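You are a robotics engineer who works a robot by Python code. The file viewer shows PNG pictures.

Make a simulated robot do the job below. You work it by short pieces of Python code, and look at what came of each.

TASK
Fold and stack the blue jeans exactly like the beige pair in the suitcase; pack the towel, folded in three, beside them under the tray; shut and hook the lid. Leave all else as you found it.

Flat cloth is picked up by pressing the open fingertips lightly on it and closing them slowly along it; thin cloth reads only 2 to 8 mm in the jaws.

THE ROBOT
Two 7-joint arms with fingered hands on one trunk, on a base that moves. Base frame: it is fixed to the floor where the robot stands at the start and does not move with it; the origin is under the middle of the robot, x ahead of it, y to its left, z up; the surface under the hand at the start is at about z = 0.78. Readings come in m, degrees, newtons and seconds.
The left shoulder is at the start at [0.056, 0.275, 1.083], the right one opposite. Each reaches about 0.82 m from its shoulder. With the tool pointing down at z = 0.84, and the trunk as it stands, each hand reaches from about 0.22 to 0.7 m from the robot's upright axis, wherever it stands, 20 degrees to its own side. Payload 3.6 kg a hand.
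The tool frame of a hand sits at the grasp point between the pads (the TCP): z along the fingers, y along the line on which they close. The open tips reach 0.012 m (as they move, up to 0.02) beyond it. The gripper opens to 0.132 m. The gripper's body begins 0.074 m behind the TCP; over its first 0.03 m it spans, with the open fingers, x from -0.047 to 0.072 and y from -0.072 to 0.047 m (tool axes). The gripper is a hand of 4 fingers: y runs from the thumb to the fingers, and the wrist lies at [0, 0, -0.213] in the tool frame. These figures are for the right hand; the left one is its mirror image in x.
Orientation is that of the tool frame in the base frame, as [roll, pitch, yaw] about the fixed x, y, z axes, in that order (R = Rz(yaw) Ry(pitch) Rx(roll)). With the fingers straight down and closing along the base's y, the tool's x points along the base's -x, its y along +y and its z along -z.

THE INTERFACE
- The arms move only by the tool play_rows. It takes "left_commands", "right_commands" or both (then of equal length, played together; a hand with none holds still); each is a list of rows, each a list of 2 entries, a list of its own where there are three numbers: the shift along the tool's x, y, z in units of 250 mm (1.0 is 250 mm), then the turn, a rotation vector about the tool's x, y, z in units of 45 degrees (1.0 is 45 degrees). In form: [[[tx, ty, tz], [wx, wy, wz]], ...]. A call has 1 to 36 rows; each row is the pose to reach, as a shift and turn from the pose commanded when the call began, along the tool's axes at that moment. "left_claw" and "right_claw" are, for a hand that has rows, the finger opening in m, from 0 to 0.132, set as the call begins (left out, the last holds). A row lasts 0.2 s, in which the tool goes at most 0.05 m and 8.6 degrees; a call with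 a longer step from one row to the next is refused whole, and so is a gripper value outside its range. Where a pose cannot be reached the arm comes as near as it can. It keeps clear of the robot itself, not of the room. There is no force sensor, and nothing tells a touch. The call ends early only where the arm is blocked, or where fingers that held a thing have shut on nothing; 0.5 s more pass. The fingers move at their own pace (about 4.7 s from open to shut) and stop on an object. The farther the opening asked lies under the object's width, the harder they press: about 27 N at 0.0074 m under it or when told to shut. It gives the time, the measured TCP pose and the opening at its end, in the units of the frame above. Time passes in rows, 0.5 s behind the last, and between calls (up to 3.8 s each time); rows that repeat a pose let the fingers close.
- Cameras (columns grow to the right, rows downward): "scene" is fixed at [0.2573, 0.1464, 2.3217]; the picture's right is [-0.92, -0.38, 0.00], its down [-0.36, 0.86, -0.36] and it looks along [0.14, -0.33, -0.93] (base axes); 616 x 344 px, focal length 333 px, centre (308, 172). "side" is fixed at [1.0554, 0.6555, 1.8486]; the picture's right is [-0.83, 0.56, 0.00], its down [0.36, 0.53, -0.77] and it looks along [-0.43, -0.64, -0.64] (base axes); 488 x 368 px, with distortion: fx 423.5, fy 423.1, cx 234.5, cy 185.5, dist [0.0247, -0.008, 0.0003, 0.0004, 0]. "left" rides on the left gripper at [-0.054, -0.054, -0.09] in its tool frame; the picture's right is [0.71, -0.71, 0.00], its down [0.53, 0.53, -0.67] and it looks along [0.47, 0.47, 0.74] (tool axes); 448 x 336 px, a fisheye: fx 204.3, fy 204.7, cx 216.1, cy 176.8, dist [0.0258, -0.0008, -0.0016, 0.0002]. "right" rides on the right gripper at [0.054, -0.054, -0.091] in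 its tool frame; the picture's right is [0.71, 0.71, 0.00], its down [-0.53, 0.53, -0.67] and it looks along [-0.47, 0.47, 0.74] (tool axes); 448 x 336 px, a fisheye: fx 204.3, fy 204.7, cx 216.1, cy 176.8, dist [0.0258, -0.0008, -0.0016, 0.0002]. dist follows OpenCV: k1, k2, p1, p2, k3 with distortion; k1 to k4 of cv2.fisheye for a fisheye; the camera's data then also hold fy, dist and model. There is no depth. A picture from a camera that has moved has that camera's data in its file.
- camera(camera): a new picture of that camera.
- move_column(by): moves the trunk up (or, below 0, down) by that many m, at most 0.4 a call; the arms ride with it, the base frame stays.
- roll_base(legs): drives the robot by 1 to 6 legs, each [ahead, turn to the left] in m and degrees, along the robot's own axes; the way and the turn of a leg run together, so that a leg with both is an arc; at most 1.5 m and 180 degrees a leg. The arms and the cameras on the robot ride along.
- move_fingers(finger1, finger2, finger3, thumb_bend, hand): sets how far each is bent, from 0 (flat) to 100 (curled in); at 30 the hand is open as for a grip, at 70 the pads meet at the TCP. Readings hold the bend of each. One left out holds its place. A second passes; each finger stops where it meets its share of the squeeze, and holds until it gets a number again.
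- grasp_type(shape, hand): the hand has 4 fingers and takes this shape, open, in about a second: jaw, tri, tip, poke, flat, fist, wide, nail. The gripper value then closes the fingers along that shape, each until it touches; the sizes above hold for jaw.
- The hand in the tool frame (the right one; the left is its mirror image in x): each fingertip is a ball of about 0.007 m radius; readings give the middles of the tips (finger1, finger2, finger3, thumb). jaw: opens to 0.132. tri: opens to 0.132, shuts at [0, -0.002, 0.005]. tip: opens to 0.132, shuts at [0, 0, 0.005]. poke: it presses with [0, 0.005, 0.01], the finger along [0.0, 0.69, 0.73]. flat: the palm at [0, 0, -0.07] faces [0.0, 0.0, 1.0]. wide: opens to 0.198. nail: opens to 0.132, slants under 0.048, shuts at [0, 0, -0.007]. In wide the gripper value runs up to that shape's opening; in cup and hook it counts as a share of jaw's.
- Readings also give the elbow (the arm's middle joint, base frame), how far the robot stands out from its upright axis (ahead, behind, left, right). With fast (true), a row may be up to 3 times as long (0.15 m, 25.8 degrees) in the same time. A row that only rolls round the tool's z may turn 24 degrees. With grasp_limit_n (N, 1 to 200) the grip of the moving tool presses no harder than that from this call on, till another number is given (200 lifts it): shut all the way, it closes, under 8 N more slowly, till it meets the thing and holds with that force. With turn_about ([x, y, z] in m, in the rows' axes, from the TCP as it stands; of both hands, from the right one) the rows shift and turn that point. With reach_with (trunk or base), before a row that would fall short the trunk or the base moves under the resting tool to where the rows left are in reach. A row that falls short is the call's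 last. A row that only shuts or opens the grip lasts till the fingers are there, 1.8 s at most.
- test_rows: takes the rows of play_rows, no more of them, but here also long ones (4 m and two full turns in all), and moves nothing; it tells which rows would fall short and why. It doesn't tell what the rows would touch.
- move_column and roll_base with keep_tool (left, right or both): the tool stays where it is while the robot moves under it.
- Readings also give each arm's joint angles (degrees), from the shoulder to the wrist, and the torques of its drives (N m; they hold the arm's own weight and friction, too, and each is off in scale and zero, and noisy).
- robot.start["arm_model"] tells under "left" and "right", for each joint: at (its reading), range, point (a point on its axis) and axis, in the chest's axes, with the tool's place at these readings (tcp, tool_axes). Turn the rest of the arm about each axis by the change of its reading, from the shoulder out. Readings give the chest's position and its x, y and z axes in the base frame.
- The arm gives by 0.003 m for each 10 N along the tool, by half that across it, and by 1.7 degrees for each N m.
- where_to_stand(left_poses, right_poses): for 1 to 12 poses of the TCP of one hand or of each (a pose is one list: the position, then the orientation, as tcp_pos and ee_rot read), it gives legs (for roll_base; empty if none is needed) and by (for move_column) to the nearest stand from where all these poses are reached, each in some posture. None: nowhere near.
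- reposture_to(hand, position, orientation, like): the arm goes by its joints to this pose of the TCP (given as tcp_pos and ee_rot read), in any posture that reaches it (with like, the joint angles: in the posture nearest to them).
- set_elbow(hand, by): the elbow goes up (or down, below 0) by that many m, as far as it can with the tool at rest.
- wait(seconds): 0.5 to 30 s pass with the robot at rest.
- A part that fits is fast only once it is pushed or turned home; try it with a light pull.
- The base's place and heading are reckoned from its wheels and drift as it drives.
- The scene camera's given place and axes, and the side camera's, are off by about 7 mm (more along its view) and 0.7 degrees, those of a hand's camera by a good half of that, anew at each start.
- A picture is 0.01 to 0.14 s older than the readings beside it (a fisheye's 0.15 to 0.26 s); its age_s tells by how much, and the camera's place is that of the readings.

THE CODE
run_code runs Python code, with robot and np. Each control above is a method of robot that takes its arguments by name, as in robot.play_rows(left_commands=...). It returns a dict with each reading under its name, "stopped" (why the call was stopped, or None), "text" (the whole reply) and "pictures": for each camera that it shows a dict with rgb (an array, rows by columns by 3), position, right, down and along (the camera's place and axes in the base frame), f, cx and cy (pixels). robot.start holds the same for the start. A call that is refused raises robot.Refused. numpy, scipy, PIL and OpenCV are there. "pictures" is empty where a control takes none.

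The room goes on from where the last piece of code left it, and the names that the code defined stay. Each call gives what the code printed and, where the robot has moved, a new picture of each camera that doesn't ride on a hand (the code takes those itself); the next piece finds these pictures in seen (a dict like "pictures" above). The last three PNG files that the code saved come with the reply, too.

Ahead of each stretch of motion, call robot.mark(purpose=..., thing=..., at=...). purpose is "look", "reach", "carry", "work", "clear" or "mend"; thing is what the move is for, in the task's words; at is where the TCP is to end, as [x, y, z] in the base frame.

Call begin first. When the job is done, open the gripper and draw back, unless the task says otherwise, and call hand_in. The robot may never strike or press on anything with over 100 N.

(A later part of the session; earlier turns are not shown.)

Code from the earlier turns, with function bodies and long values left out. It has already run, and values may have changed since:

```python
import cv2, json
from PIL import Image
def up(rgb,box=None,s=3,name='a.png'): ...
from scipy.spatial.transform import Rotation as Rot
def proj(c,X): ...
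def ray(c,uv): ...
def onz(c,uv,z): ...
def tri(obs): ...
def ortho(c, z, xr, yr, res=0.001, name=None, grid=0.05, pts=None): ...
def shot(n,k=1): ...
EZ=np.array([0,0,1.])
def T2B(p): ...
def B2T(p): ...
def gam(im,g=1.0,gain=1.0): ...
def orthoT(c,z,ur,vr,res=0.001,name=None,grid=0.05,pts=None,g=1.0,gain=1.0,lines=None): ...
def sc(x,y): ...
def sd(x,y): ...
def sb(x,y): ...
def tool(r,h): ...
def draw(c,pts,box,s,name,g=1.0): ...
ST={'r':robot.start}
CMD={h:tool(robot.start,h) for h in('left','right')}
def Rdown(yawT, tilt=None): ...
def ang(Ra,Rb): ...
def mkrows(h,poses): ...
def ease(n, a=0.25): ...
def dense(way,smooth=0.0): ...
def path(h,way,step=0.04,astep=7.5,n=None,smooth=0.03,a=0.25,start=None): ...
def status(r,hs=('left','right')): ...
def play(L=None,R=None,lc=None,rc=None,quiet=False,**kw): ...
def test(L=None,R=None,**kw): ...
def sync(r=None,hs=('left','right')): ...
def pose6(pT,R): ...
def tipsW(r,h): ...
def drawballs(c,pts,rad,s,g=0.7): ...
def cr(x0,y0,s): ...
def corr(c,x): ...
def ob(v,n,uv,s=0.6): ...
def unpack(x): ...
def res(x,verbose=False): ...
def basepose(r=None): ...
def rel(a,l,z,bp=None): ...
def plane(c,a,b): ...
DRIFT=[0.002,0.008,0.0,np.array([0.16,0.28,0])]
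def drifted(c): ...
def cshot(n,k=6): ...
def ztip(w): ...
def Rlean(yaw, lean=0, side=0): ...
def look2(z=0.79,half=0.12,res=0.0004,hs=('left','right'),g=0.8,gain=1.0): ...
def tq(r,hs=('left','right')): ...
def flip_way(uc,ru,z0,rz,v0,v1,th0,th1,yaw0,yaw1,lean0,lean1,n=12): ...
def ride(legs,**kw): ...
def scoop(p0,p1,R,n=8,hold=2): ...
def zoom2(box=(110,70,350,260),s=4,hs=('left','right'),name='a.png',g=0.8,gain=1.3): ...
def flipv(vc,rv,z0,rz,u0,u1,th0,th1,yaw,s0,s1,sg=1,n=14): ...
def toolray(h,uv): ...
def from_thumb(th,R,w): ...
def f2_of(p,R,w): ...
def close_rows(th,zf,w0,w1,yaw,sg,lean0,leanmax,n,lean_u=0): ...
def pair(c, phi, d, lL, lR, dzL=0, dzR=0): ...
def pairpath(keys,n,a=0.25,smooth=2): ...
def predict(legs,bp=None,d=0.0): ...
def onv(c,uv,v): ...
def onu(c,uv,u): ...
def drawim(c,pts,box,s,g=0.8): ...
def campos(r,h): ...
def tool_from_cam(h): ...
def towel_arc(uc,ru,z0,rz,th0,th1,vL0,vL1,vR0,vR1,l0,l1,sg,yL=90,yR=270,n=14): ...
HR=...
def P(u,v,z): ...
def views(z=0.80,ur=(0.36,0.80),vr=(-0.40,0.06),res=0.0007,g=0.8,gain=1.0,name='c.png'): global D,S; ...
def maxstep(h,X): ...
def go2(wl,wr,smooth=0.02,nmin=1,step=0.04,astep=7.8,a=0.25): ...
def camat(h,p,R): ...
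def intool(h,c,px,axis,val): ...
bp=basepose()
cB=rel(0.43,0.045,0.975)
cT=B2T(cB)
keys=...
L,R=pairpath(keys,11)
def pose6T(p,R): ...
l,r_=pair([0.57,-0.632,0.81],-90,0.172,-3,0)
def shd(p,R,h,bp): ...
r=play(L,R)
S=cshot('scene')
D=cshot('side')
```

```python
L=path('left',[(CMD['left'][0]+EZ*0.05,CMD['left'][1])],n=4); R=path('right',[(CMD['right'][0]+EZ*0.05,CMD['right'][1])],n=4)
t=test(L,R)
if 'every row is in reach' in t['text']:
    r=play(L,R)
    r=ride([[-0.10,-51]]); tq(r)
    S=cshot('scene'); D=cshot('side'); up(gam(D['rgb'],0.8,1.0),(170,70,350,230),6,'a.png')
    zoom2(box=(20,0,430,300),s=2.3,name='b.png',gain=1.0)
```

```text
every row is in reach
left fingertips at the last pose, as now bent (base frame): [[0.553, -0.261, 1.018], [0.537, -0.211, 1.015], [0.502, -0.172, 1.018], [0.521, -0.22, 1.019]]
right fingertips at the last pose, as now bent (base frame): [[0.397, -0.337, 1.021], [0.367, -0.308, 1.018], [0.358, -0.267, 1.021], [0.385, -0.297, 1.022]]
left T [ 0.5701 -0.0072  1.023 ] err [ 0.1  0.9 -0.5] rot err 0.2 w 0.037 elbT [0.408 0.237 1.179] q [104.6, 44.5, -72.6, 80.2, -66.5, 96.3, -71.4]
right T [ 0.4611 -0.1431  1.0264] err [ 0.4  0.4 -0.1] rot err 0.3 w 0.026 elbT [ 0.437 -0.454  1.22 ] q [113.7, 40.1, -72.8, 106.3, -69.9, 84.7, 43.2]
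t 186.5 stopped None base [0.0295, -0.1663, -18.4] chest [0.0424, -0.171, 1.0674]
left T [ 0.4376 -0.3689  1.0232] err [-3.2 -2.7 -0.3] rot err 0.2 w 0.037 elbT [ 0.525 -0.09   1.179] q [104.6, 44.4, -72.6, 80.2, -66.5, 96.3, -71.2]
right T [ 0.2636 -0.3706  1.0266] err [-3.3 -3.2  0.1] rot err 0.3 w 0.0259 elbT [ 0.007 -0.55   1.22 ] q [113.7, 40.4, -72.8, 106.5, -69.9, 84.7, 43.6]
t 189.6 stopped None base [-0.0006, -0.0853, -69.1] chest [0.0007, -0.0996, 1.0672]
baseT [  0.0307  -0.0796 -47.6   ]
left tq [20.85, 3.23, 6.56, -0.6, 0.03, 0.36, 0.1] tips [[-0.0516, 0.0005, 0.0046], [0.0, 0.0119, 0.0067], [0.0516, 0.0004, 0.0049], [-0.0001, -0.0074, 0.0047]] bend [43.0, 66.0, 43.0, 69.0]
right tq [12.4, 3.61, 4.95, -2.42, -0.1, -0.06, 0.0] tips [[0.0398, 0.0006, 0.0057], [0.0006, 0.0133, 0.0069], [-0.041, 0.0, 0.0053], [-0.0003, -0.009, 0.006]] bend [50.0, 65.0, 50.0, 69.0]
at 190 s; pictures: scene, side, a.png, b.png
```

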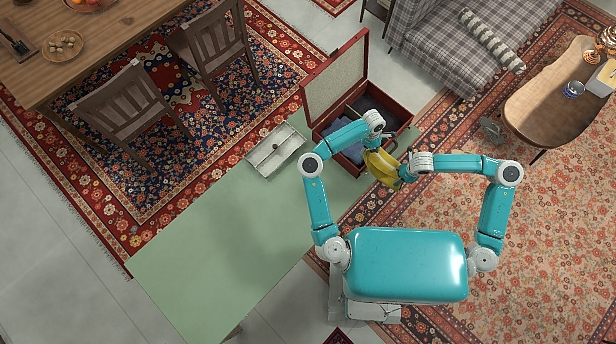

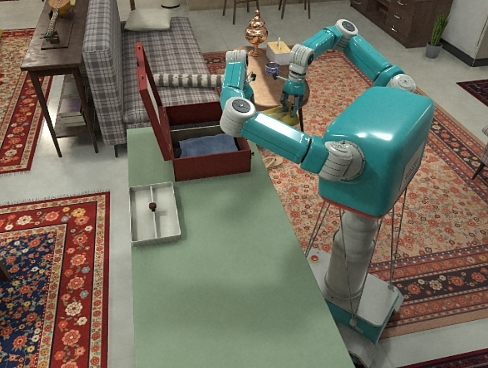

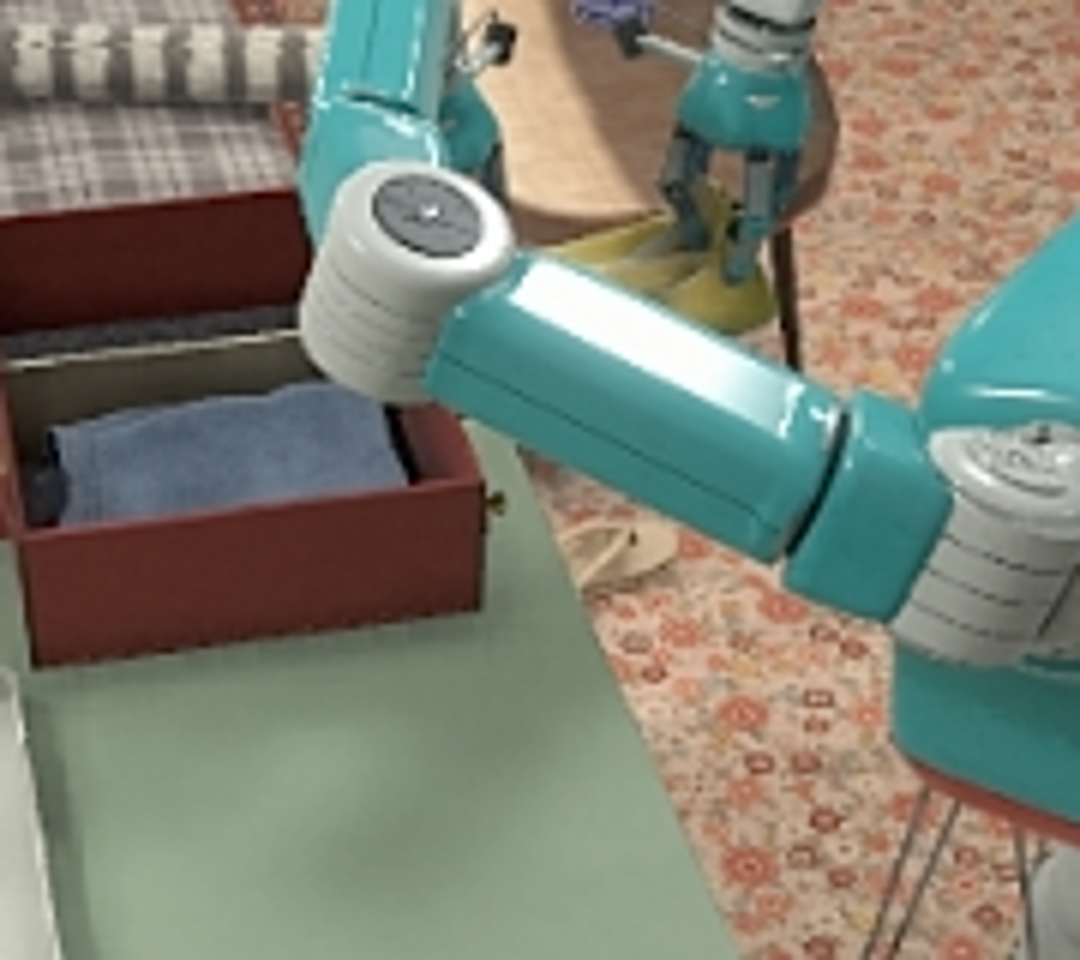

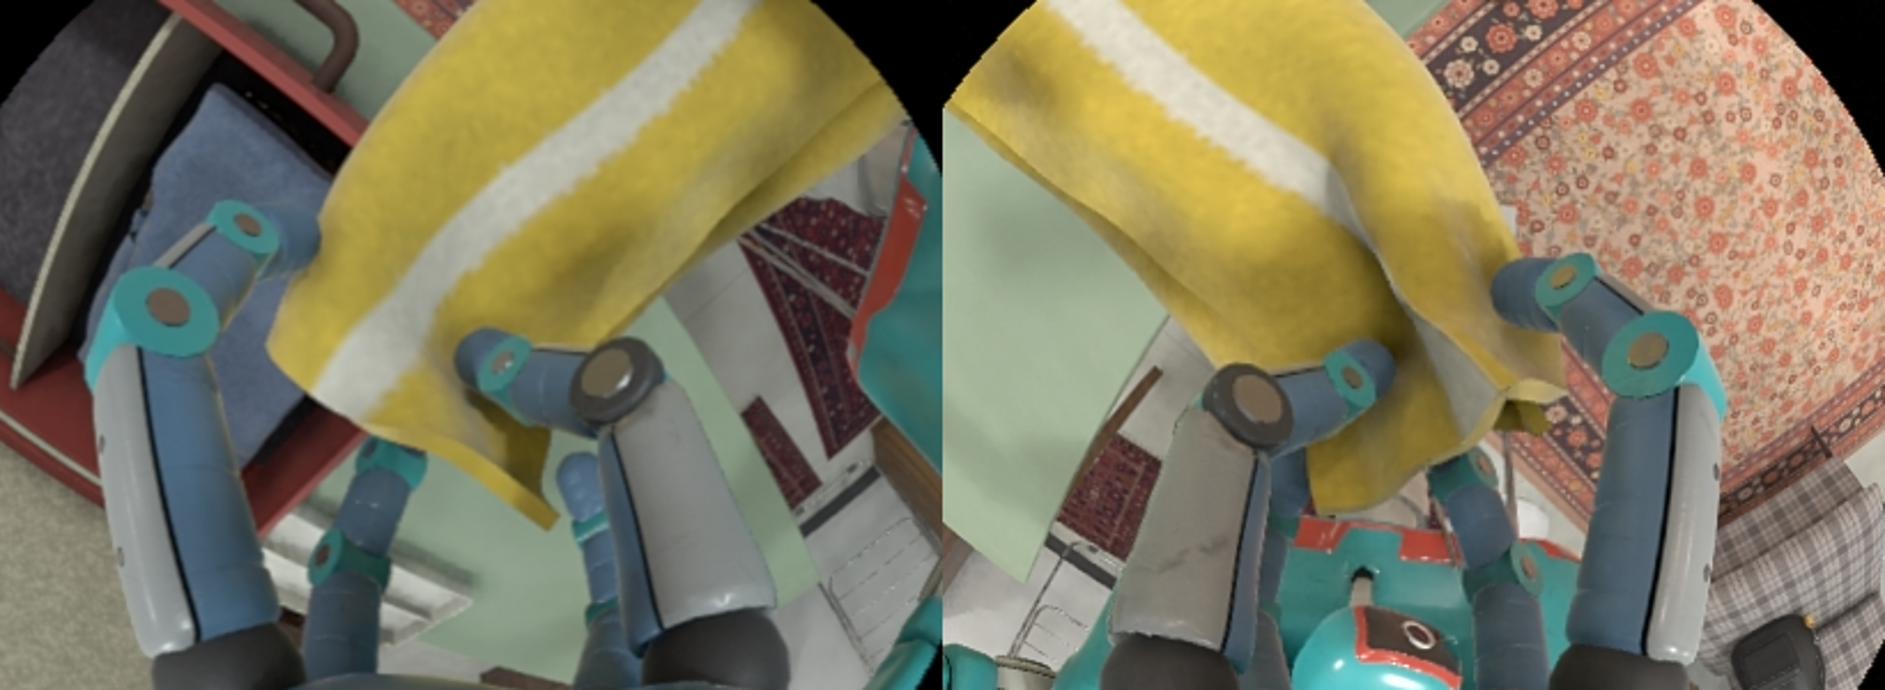

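```python
print(DRIFT)
HL=cshot('left'); S=cshot('scene')
a=orthoT(S,0.893,(0.33,0.78),(-0.76,-0.26),0.0008,None,0.05,g=0.6,gain=1.2); b=orthoT(HL,0.893,(0.33,0.78),(-0.76,-0.26),0.0008,None,0.05,g=0.6,gain=1.2)
Image.fromarray(np.hstack([a,b])).save('c.png')
r=ST['r']
pts=[]
for h in('left','right'):
    pts+= [tool(r,h)[0], np.array(r[h+'_elbow']), tool(r,h)[0]-tool(r,h)[1][:,2]*0.213, (HL if h=='left' else HR)['position']]
D=cshot('side')
for c,nm,box,s in((S,'a.png',(290,95,540,225),5),(D,'b.png',(190,5,400,165),5)):
    im=np.array(Image.fromarray(c['rgb']).crop(box).resize(((box[2]-box[0])*s,(box[3]-box[1])*s),Image.BICUBIC))
    for p in pts:
        q=(proj(c,np.array(p))+0.5-np.array(box[:2]))*s; cv2.circle(im,(int(q[0]),int(q[1])),4,(255,0,255),-1)
    Image.fromarray(im).save(nm)
```

```text
[0.022, -0.005, 0.0, array([ 0.55, -0.43,  0.  ])]
at 190 s; pictures: c.png, a.png, b.png
```

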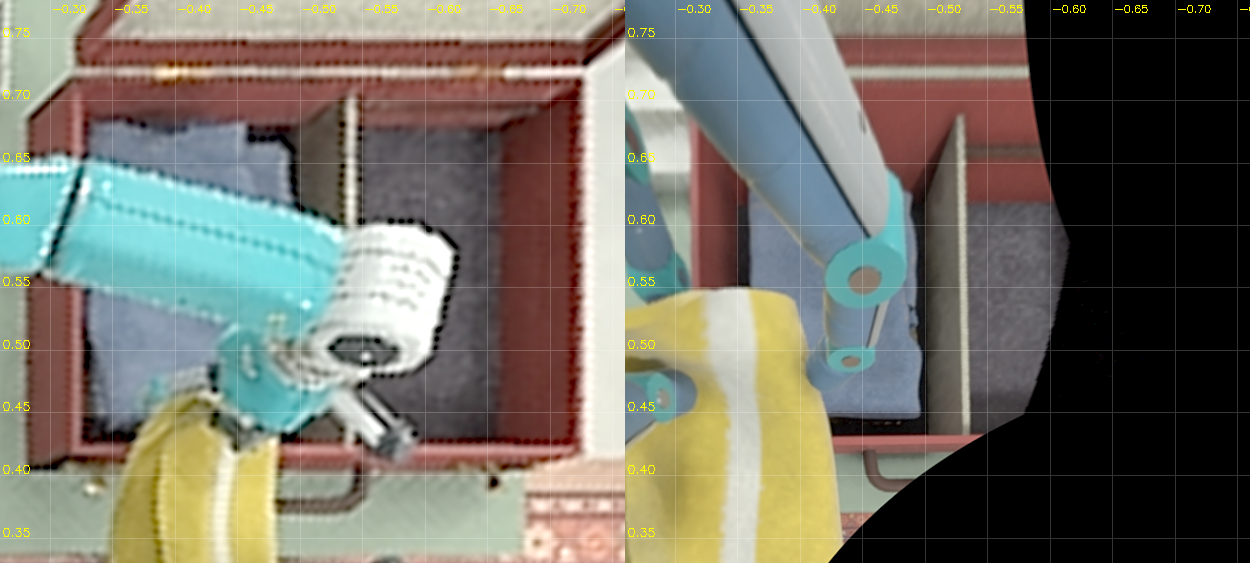

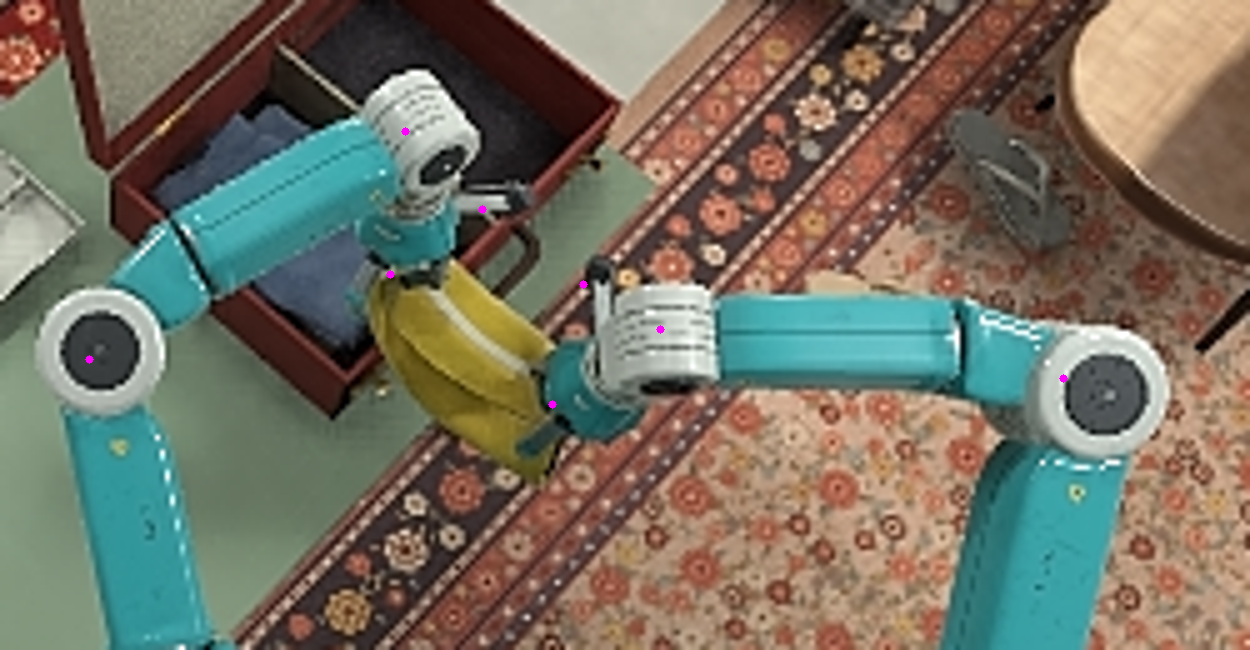

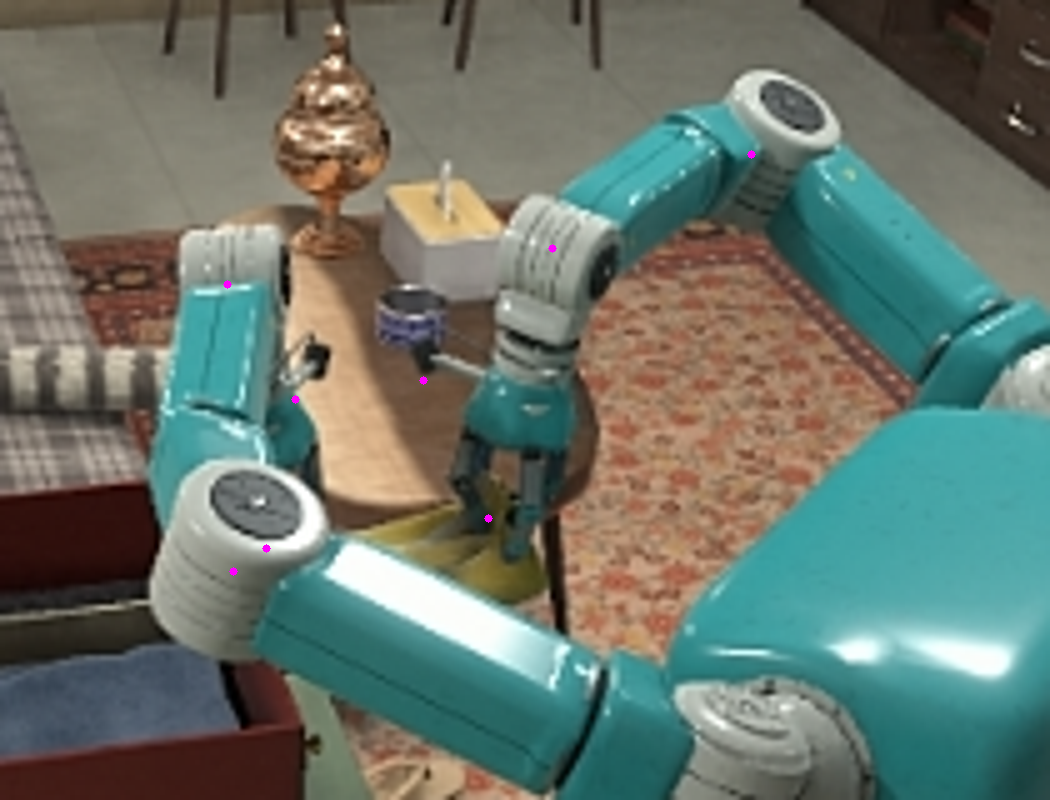

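```python
DRIFT[1]=0.0
legs=[[0.20,-6]]; b=predict(legs); print(b,shd(*l,'left',tuple(b)),shd(*r_,'right',tuple(b)))
r=ride(legs); tq(r)
for h in('left','right'):
    p,R=tool_from_cam(h); print(h,B2T(p),B2T(CMD[h][0]),ang(R,CMD[h][1]))
HL=cshot('left'); HR=cshot('right'); S=cshot('scene')
ims=[orthoT(c,0.893,(0.33,0.78),(-0.76,-0.30),0.0008,None,0.05,g=0.6,gain=1.2) for c in(S,HL,HR)]
Image.fromarray(np.hstack(ims)).save('c.png')
up(np.hstack([gam(HL['rgb'],0.7,1.1),gam(HR['rgb'],0.7,1.1)]),None,2,'b.png')
```

```text
[  0.158  -0.234 -53.6  ] 0.557 0.541
left T [ 0.5351 -0.5628  1.0233] err [ 0.7 -1.5 -0.2] rot err 0.4 w 0.037 elbT [ 0.65  -0.293  1.178] q [104.6, 44.3, -72.6, 80.2, -66.5, 96.3, -71.2]
right T [ 0.362  -0.5479  1.0269] err [ 0.9 -1.8  0.4] rot err 0.4 w 0.0259 elbT [ 0.089 -0.701  1.22 ] q [113.7, 40.4, -72.8, 106.5, -69.9, 84.7, 43.6]
t 191.9 stopped None base [0.0554, -0.277, -74.5] chest [0.0608, -0.2911, 1.0673]
baseT [  0.1531  -0.2374 -53.    ]
left tq [20.64, 3.82, 5.87, -1.23, -0.02, 0.23, 0.11] tips [[-0.0508, 0.0006, 0.0049], [0.0, 0.0119, 0.0067], [0.0516, 0.0004, 0.0049], [-0.0001, -0.0074, 0.0047]] bend [43.0, 66.0, 43.0, 69.0]
right tq [12.63, 3.73, 4.97, -2.45, -0.13, -0.08, 0.0] tips [[0.0398, 0.0006, 0.0057], [0.0006, 0.0133, 0.0069], [-0.041, 0.0, 0.0053], [-0.0003, -0.009, 0.006]] bend [50.0, 65.0, 50.0, 69.0]
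left [ 0.5359 -0.5633  1.0233] [ 0.5345 -0.5613  1.0235] 0.39468014374382926
right [ 0.3624 -0.5473  1.0265] [ 0.3611 -0.5462  1.0265] 0.4118749772652369
at 192 s; pictures: scene, side, c.png, b.png
```

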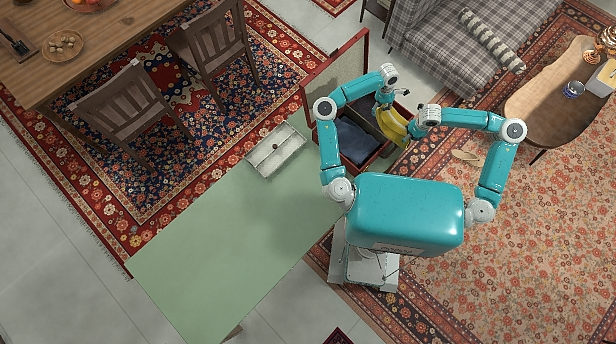

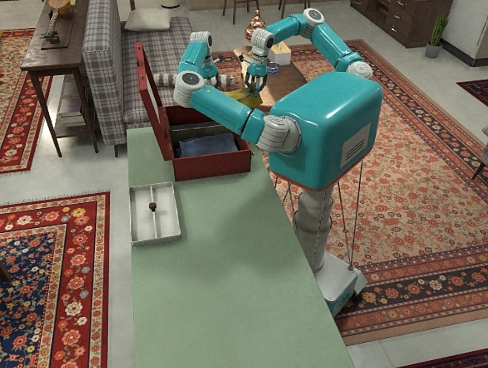

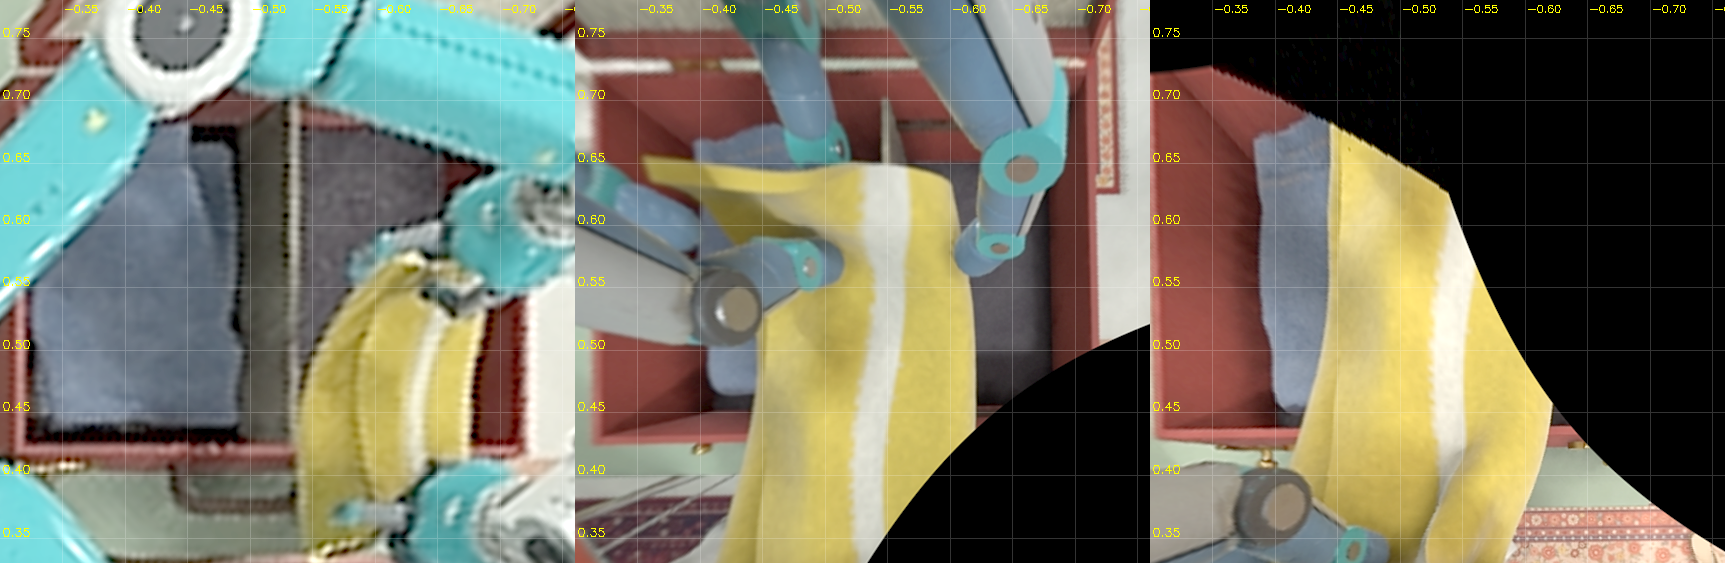

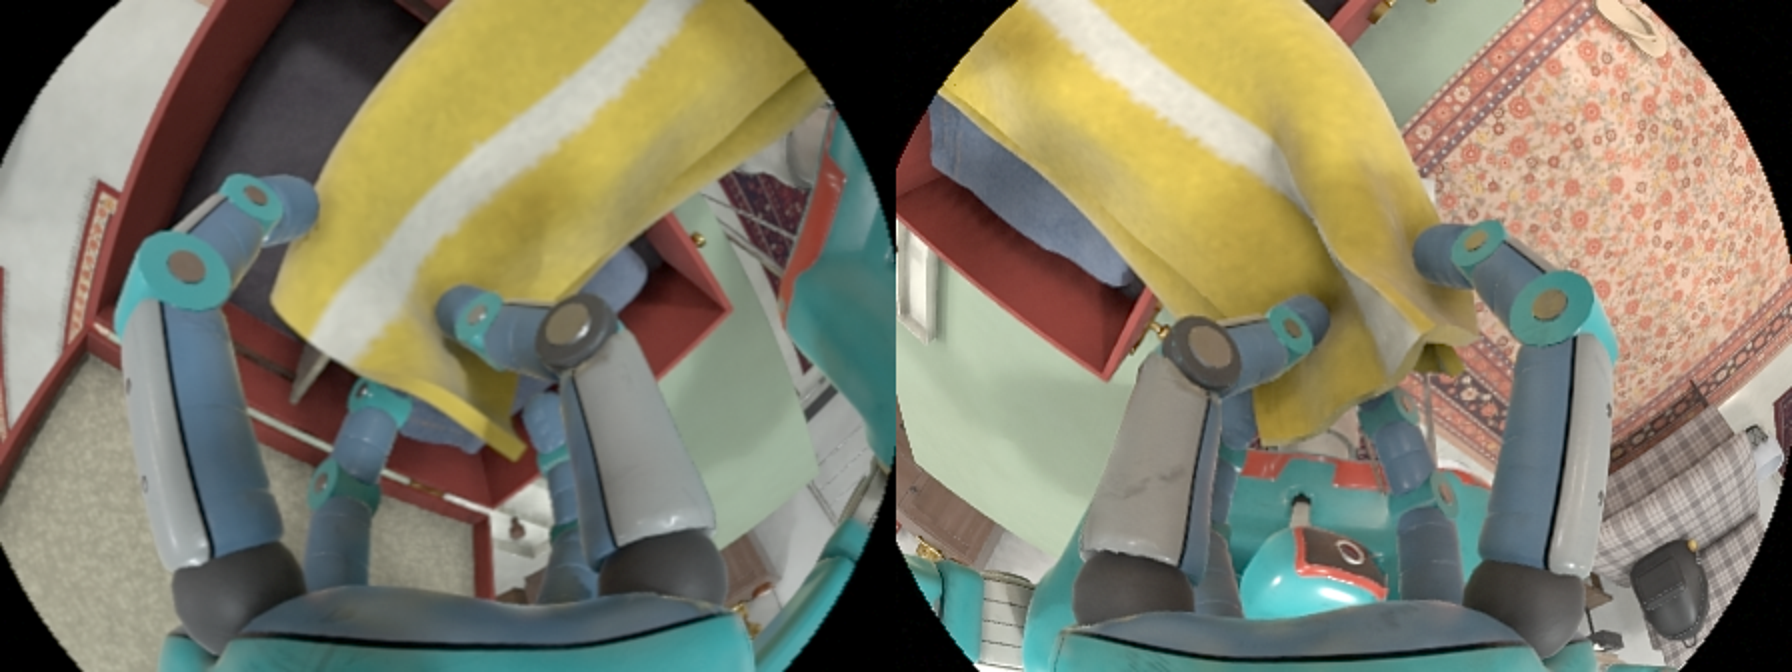

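```python
for h in('left','right'): CMD[h]=tool_from_cam(h)
pl,pr=B2T(CMD['left'][0]),B2T(CMD['right'][0]); c0=(pl+pr)/2; e=pl-pr; phi0=np.degrees(np.arctan2(e[1],e[0]))-90; print(c0,phi0,np.linalg.norm(e[:2]))
keys=[(c0,phi0,np.linalg.norm(e[:2]),8,8,-0.0015,0.0015),([0.574,-0.630,1.012],-90,0.168,1,2,-0.0015,0.0015)]
L,R=pairpath(keys,8); print(maxstep('left',L),maxstep('right',R)); t=test(L,R)
if 'every row is in reach' in t['text']:
    r=play(L,R); tq(r)
    HL=cshot('left'); HR=cshot('right'); S=cshot('scene'); D=cshot('side')
    ims=[orthoT(c,0.893,(0.39,0.78),(-0.76,-0.48),0.0005,None,0.02,g=0.6,gain=1.2) for c in(S,HL,HR)]
    Image.fromarray(np.hstack(ims)).save('c.png')
    up(np.hstack([gam(HL['rgb'],0.7,1.1),gam(HR['rgb'],0.7,1.1)]),None,2,'b.png')
    up(gam(D['rgb'],0.7,1.0),(130,20,310,180),6,'a.png')
```

```text
[ 0.4499 -0.5558  1.0244] -95.26162069131468 0.17457624552621837
(np.float64(0.02), np.float64(1.3)) (np.float64(0.022), np.float64(1.1))
every row is in reach
left fingertips at the last pose, as now bent (base frame): [[0.362, -0.874, 1.007], [0.392, -0.831, 1.004], [0.399, -0.779, 1.006], [0.374, -0.824, 1.007]]
right fingertips at the last pose, as now bent (base frame): [[0.21, -0.803, 1.008], [0.212, -0.762, 1.007], [0.239, -0.729, 1.009], [0.233, -0.77, 1.008]]
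left T [ 0.6572 -0.6291  1.0112] err [-0.8  0.9  0.7] rot err 0.4 w 0.0369 elbT [ 0.603 -0.348  1.166] q [106.0, 31.1, -78.5, 39.4, -77.4, 99.6, -95.5]
right T [ 0.4892 -0.6301  1.0142] err [-0.8 -0.1  0.7] rot err 0.2 w 0.0258 elbT [ 0.194 -0.638  1.182] q [113.2, 17.0, -77.3, 53.4, -72.5, 94.4, 7.3]
t 194.1 stopped None base [0.0554, -0.2769, -74.5] chest [0.0613, -0.2921, 1.0674]
left tq [23.55, 4.78, 3.7, 0.62, -0.1, 0.18, 0.22] tips [[-0.0508, 0.0006, 0.0049], [0.0, 0.0119, 0.0067], [0.0516, 0.0004, 0.0049], [0.0006, -0.0071, 0.0041]] bend [43.0, 66.0, 43.0, 69.0]
right tq [15.85, 6.06, 3.82, -1.59, -0.14, -0.08, 0.03] tips [[0.0398, 0.0006, 0.0057], [0.0006, 0.0133, 0.0069], [-0.041, 0.0, 0.0053], [0.0006, -0.0074, 0.0047]] bend [50.0, 65.0, 50.0, 69.0]
at 194 s; pictures: scene, side, c.png, b.png, a.png
```

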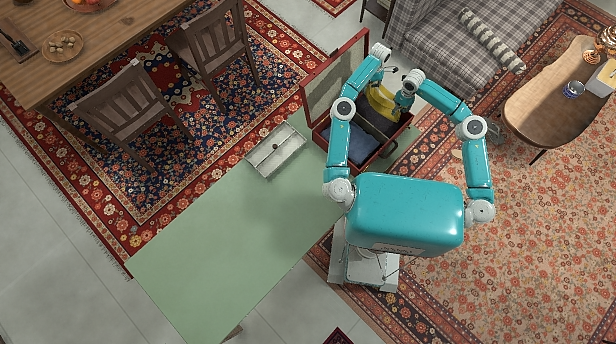

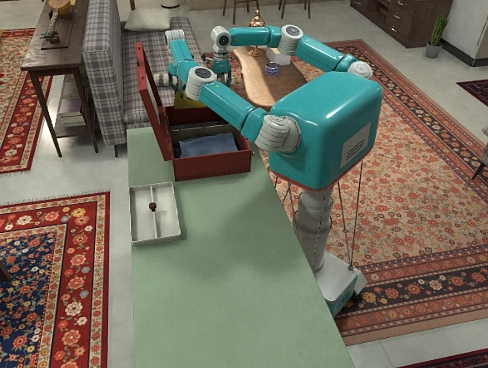

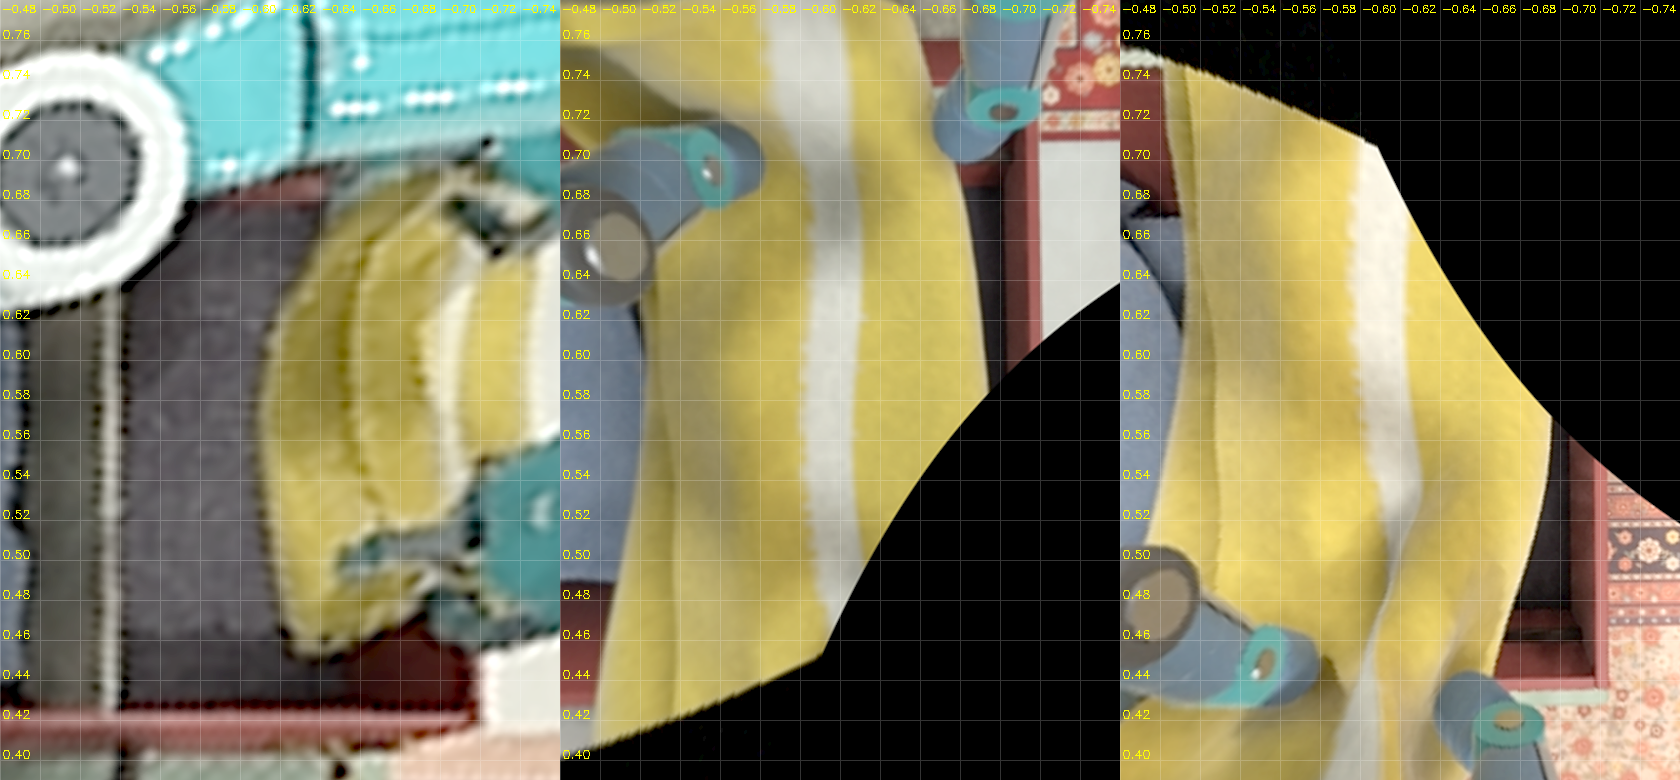

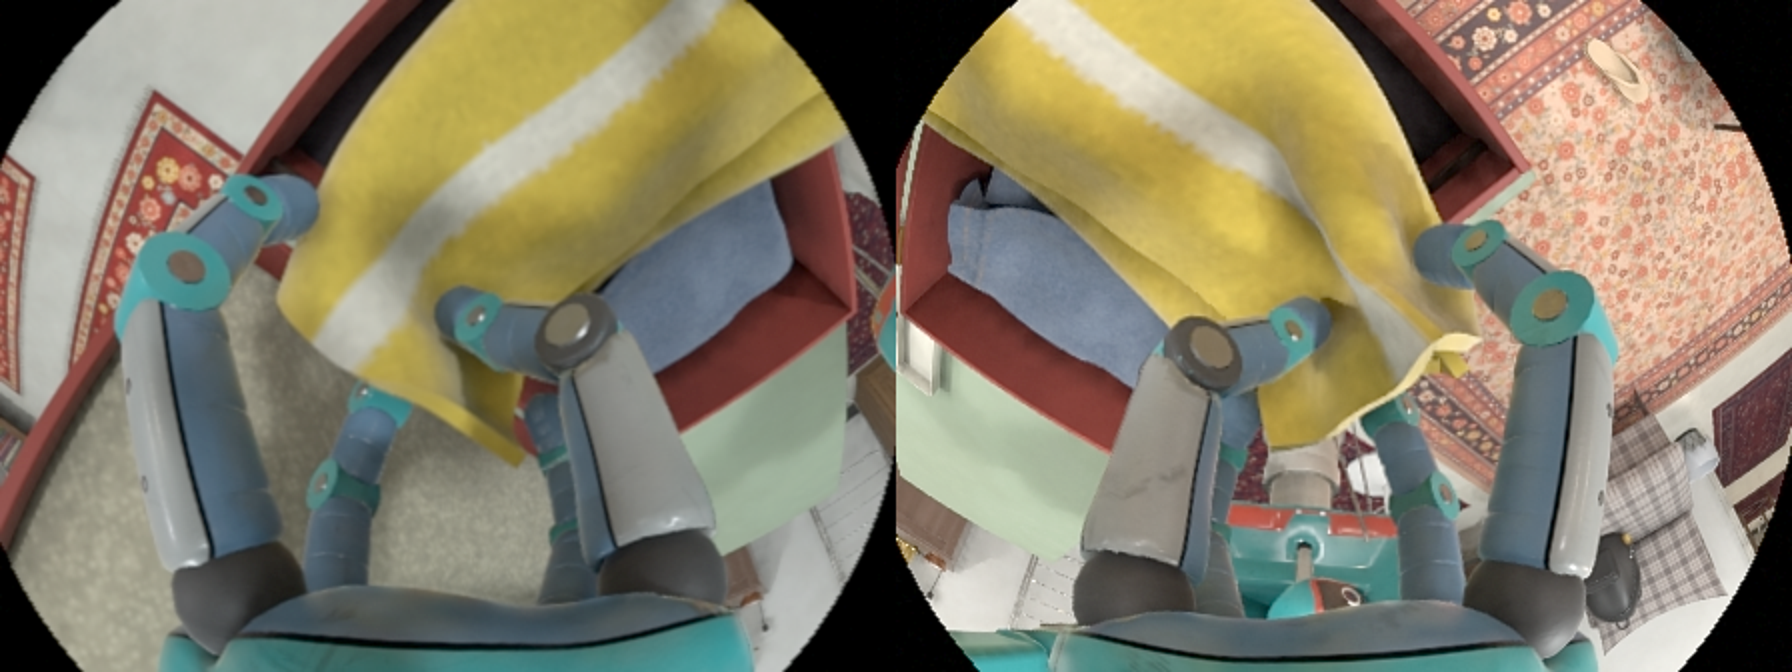

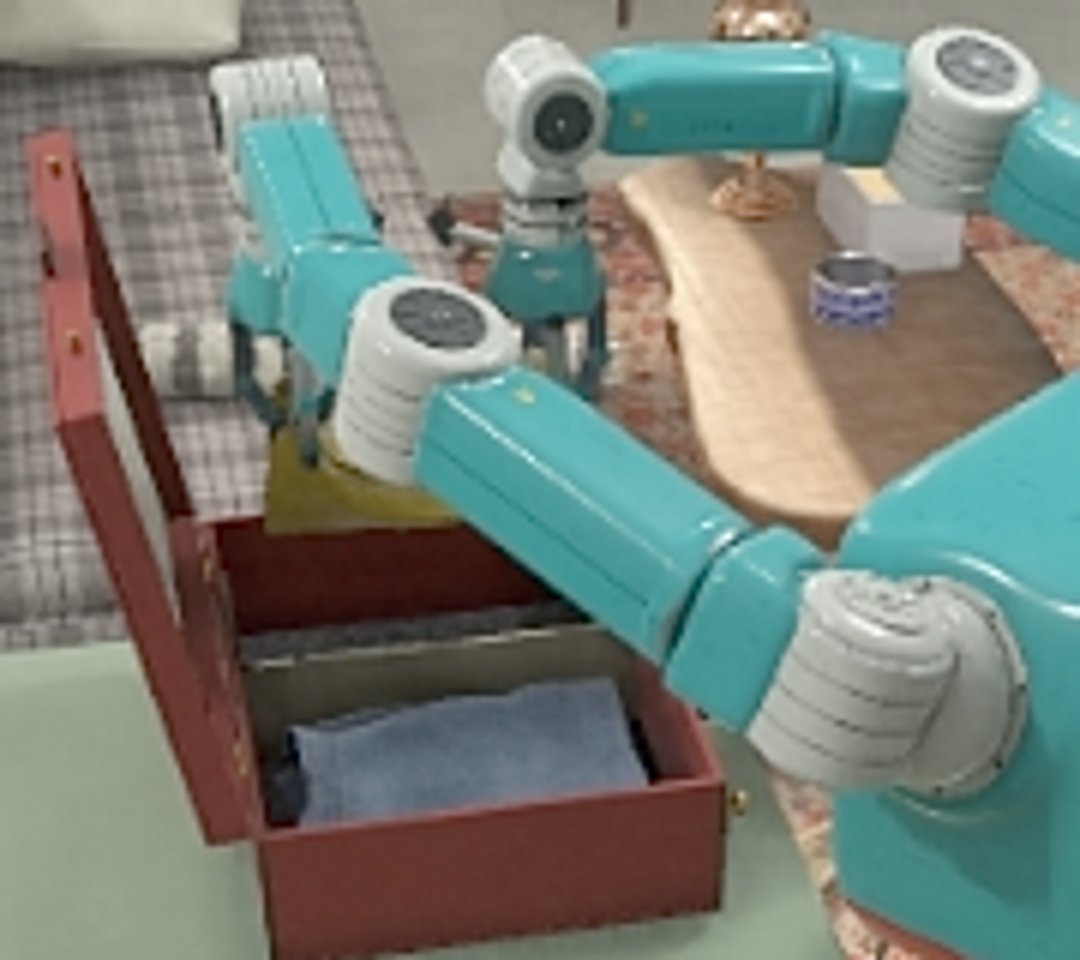

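```python
keys=[([0.574,-0.630,1.012],-90,0.168,1,2,-0.0015,0.0015),([0.5835,-0.633,0.975],-90,0.163,0,0,-0.0015,0.0015),([0.5835,-0.633,0.872],-90,0.163,0,0,-0.0015,0.0015)]
L,R=pairpath(keys,10); print(maxstep('left',L),maxstep('right',R)); t=test(L,R)
def box_look(z=0.80):
    global HL,HR,S,D
    HL=cshot('left'); HR=cshot('right'); S=cshot('scene'); D=cshot('side')
    ims=[orthoT(c,z,(0.39,0.78),(-0.76,-0.48),0.0005,None,0.02,g=0.6,gain=1.2) for c in(S,HL,HR)]
    Image.fromarray(np.hstack(ims)).save('c.png')
    up(np.hstack([gam(HL['rgb'],0.7,1.1),gam(HR['rgb'],0.7,1.1)]),None,2,'b.png')
if 'every row is in reach' in t['text']:
    r=play(L,R); tq(r); box_look(0.85)
    up(gam(D['rgb'],0.7,1.0),(130,20,310,180),6,'a.png')
```

```text
(np.float64(0.017), np.float64(0.3)) (np.float64(0.017), np.float64(0.7))
every row is in reach
left fingertips at the last pose, as now bent (base frame): [[0.367, -0.88, 0.867], [0.397, -0.837, 0.864], [0.405, -0.785, 0.866], [0.379, -0.83, 0.867]]
right fingertips at the last pose, as now bent (base frame): [[0.219, -0.811, 0.868], [0.222, -0.769, 0.867], [0.249, -0.736, 0.869], [0.242, -0.776, 0.869]]
left T [ 0.6647 -0.6329  0.872 ] err [-0.3  0.1  1.5] rot err 0.1 w 0.0369 elbT [ 0.622 -0.346  1.096] q [93.7, 30.3, -81.4, 46.1, -81.9, 86.5, -92.5]
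right T [ 0.5014 -0.6338  0.8747] err [-0.6 -0.8  1.2] rot err 0.4 w 0.0257 elbT [ 0.213 -0.638  1.108] q [101.9, 10.5, -83.8, 51.6, -78.6, 84.3, 7.4]
t 197.5 stopped None base [0.0554, -0.2769, -74.5] chest [0.0611, -0.2923, 1.0674]
left tq [24.55, 4.55, 4.15, 0.23, -0.06, 0.25, 0.12] tips [[-0.0508, 0.0006, 0.0049], [0.0, 0.0119, 0.0067], [0.0516, 0.0004, 0.0049], [0.0006, -0.0071, 0.0041]] bend [43.0, 66.0, 43.0, 69.0]
right tq [15.86, 5.4, 3.91, -1.09, -0.1, -0.06, 0.05] tips [[0.0398, 0.0006, 0.0057], [0.0006, 0.0133, 0.0069], [-0.041, 0.0, 0.0053], [0.0006, -0.0074, 0.0047]] bend [50.0, 65.0, 50.0, 69.0]
at 197 s; pictures: scene, side, c.png, b.png, a.png
```

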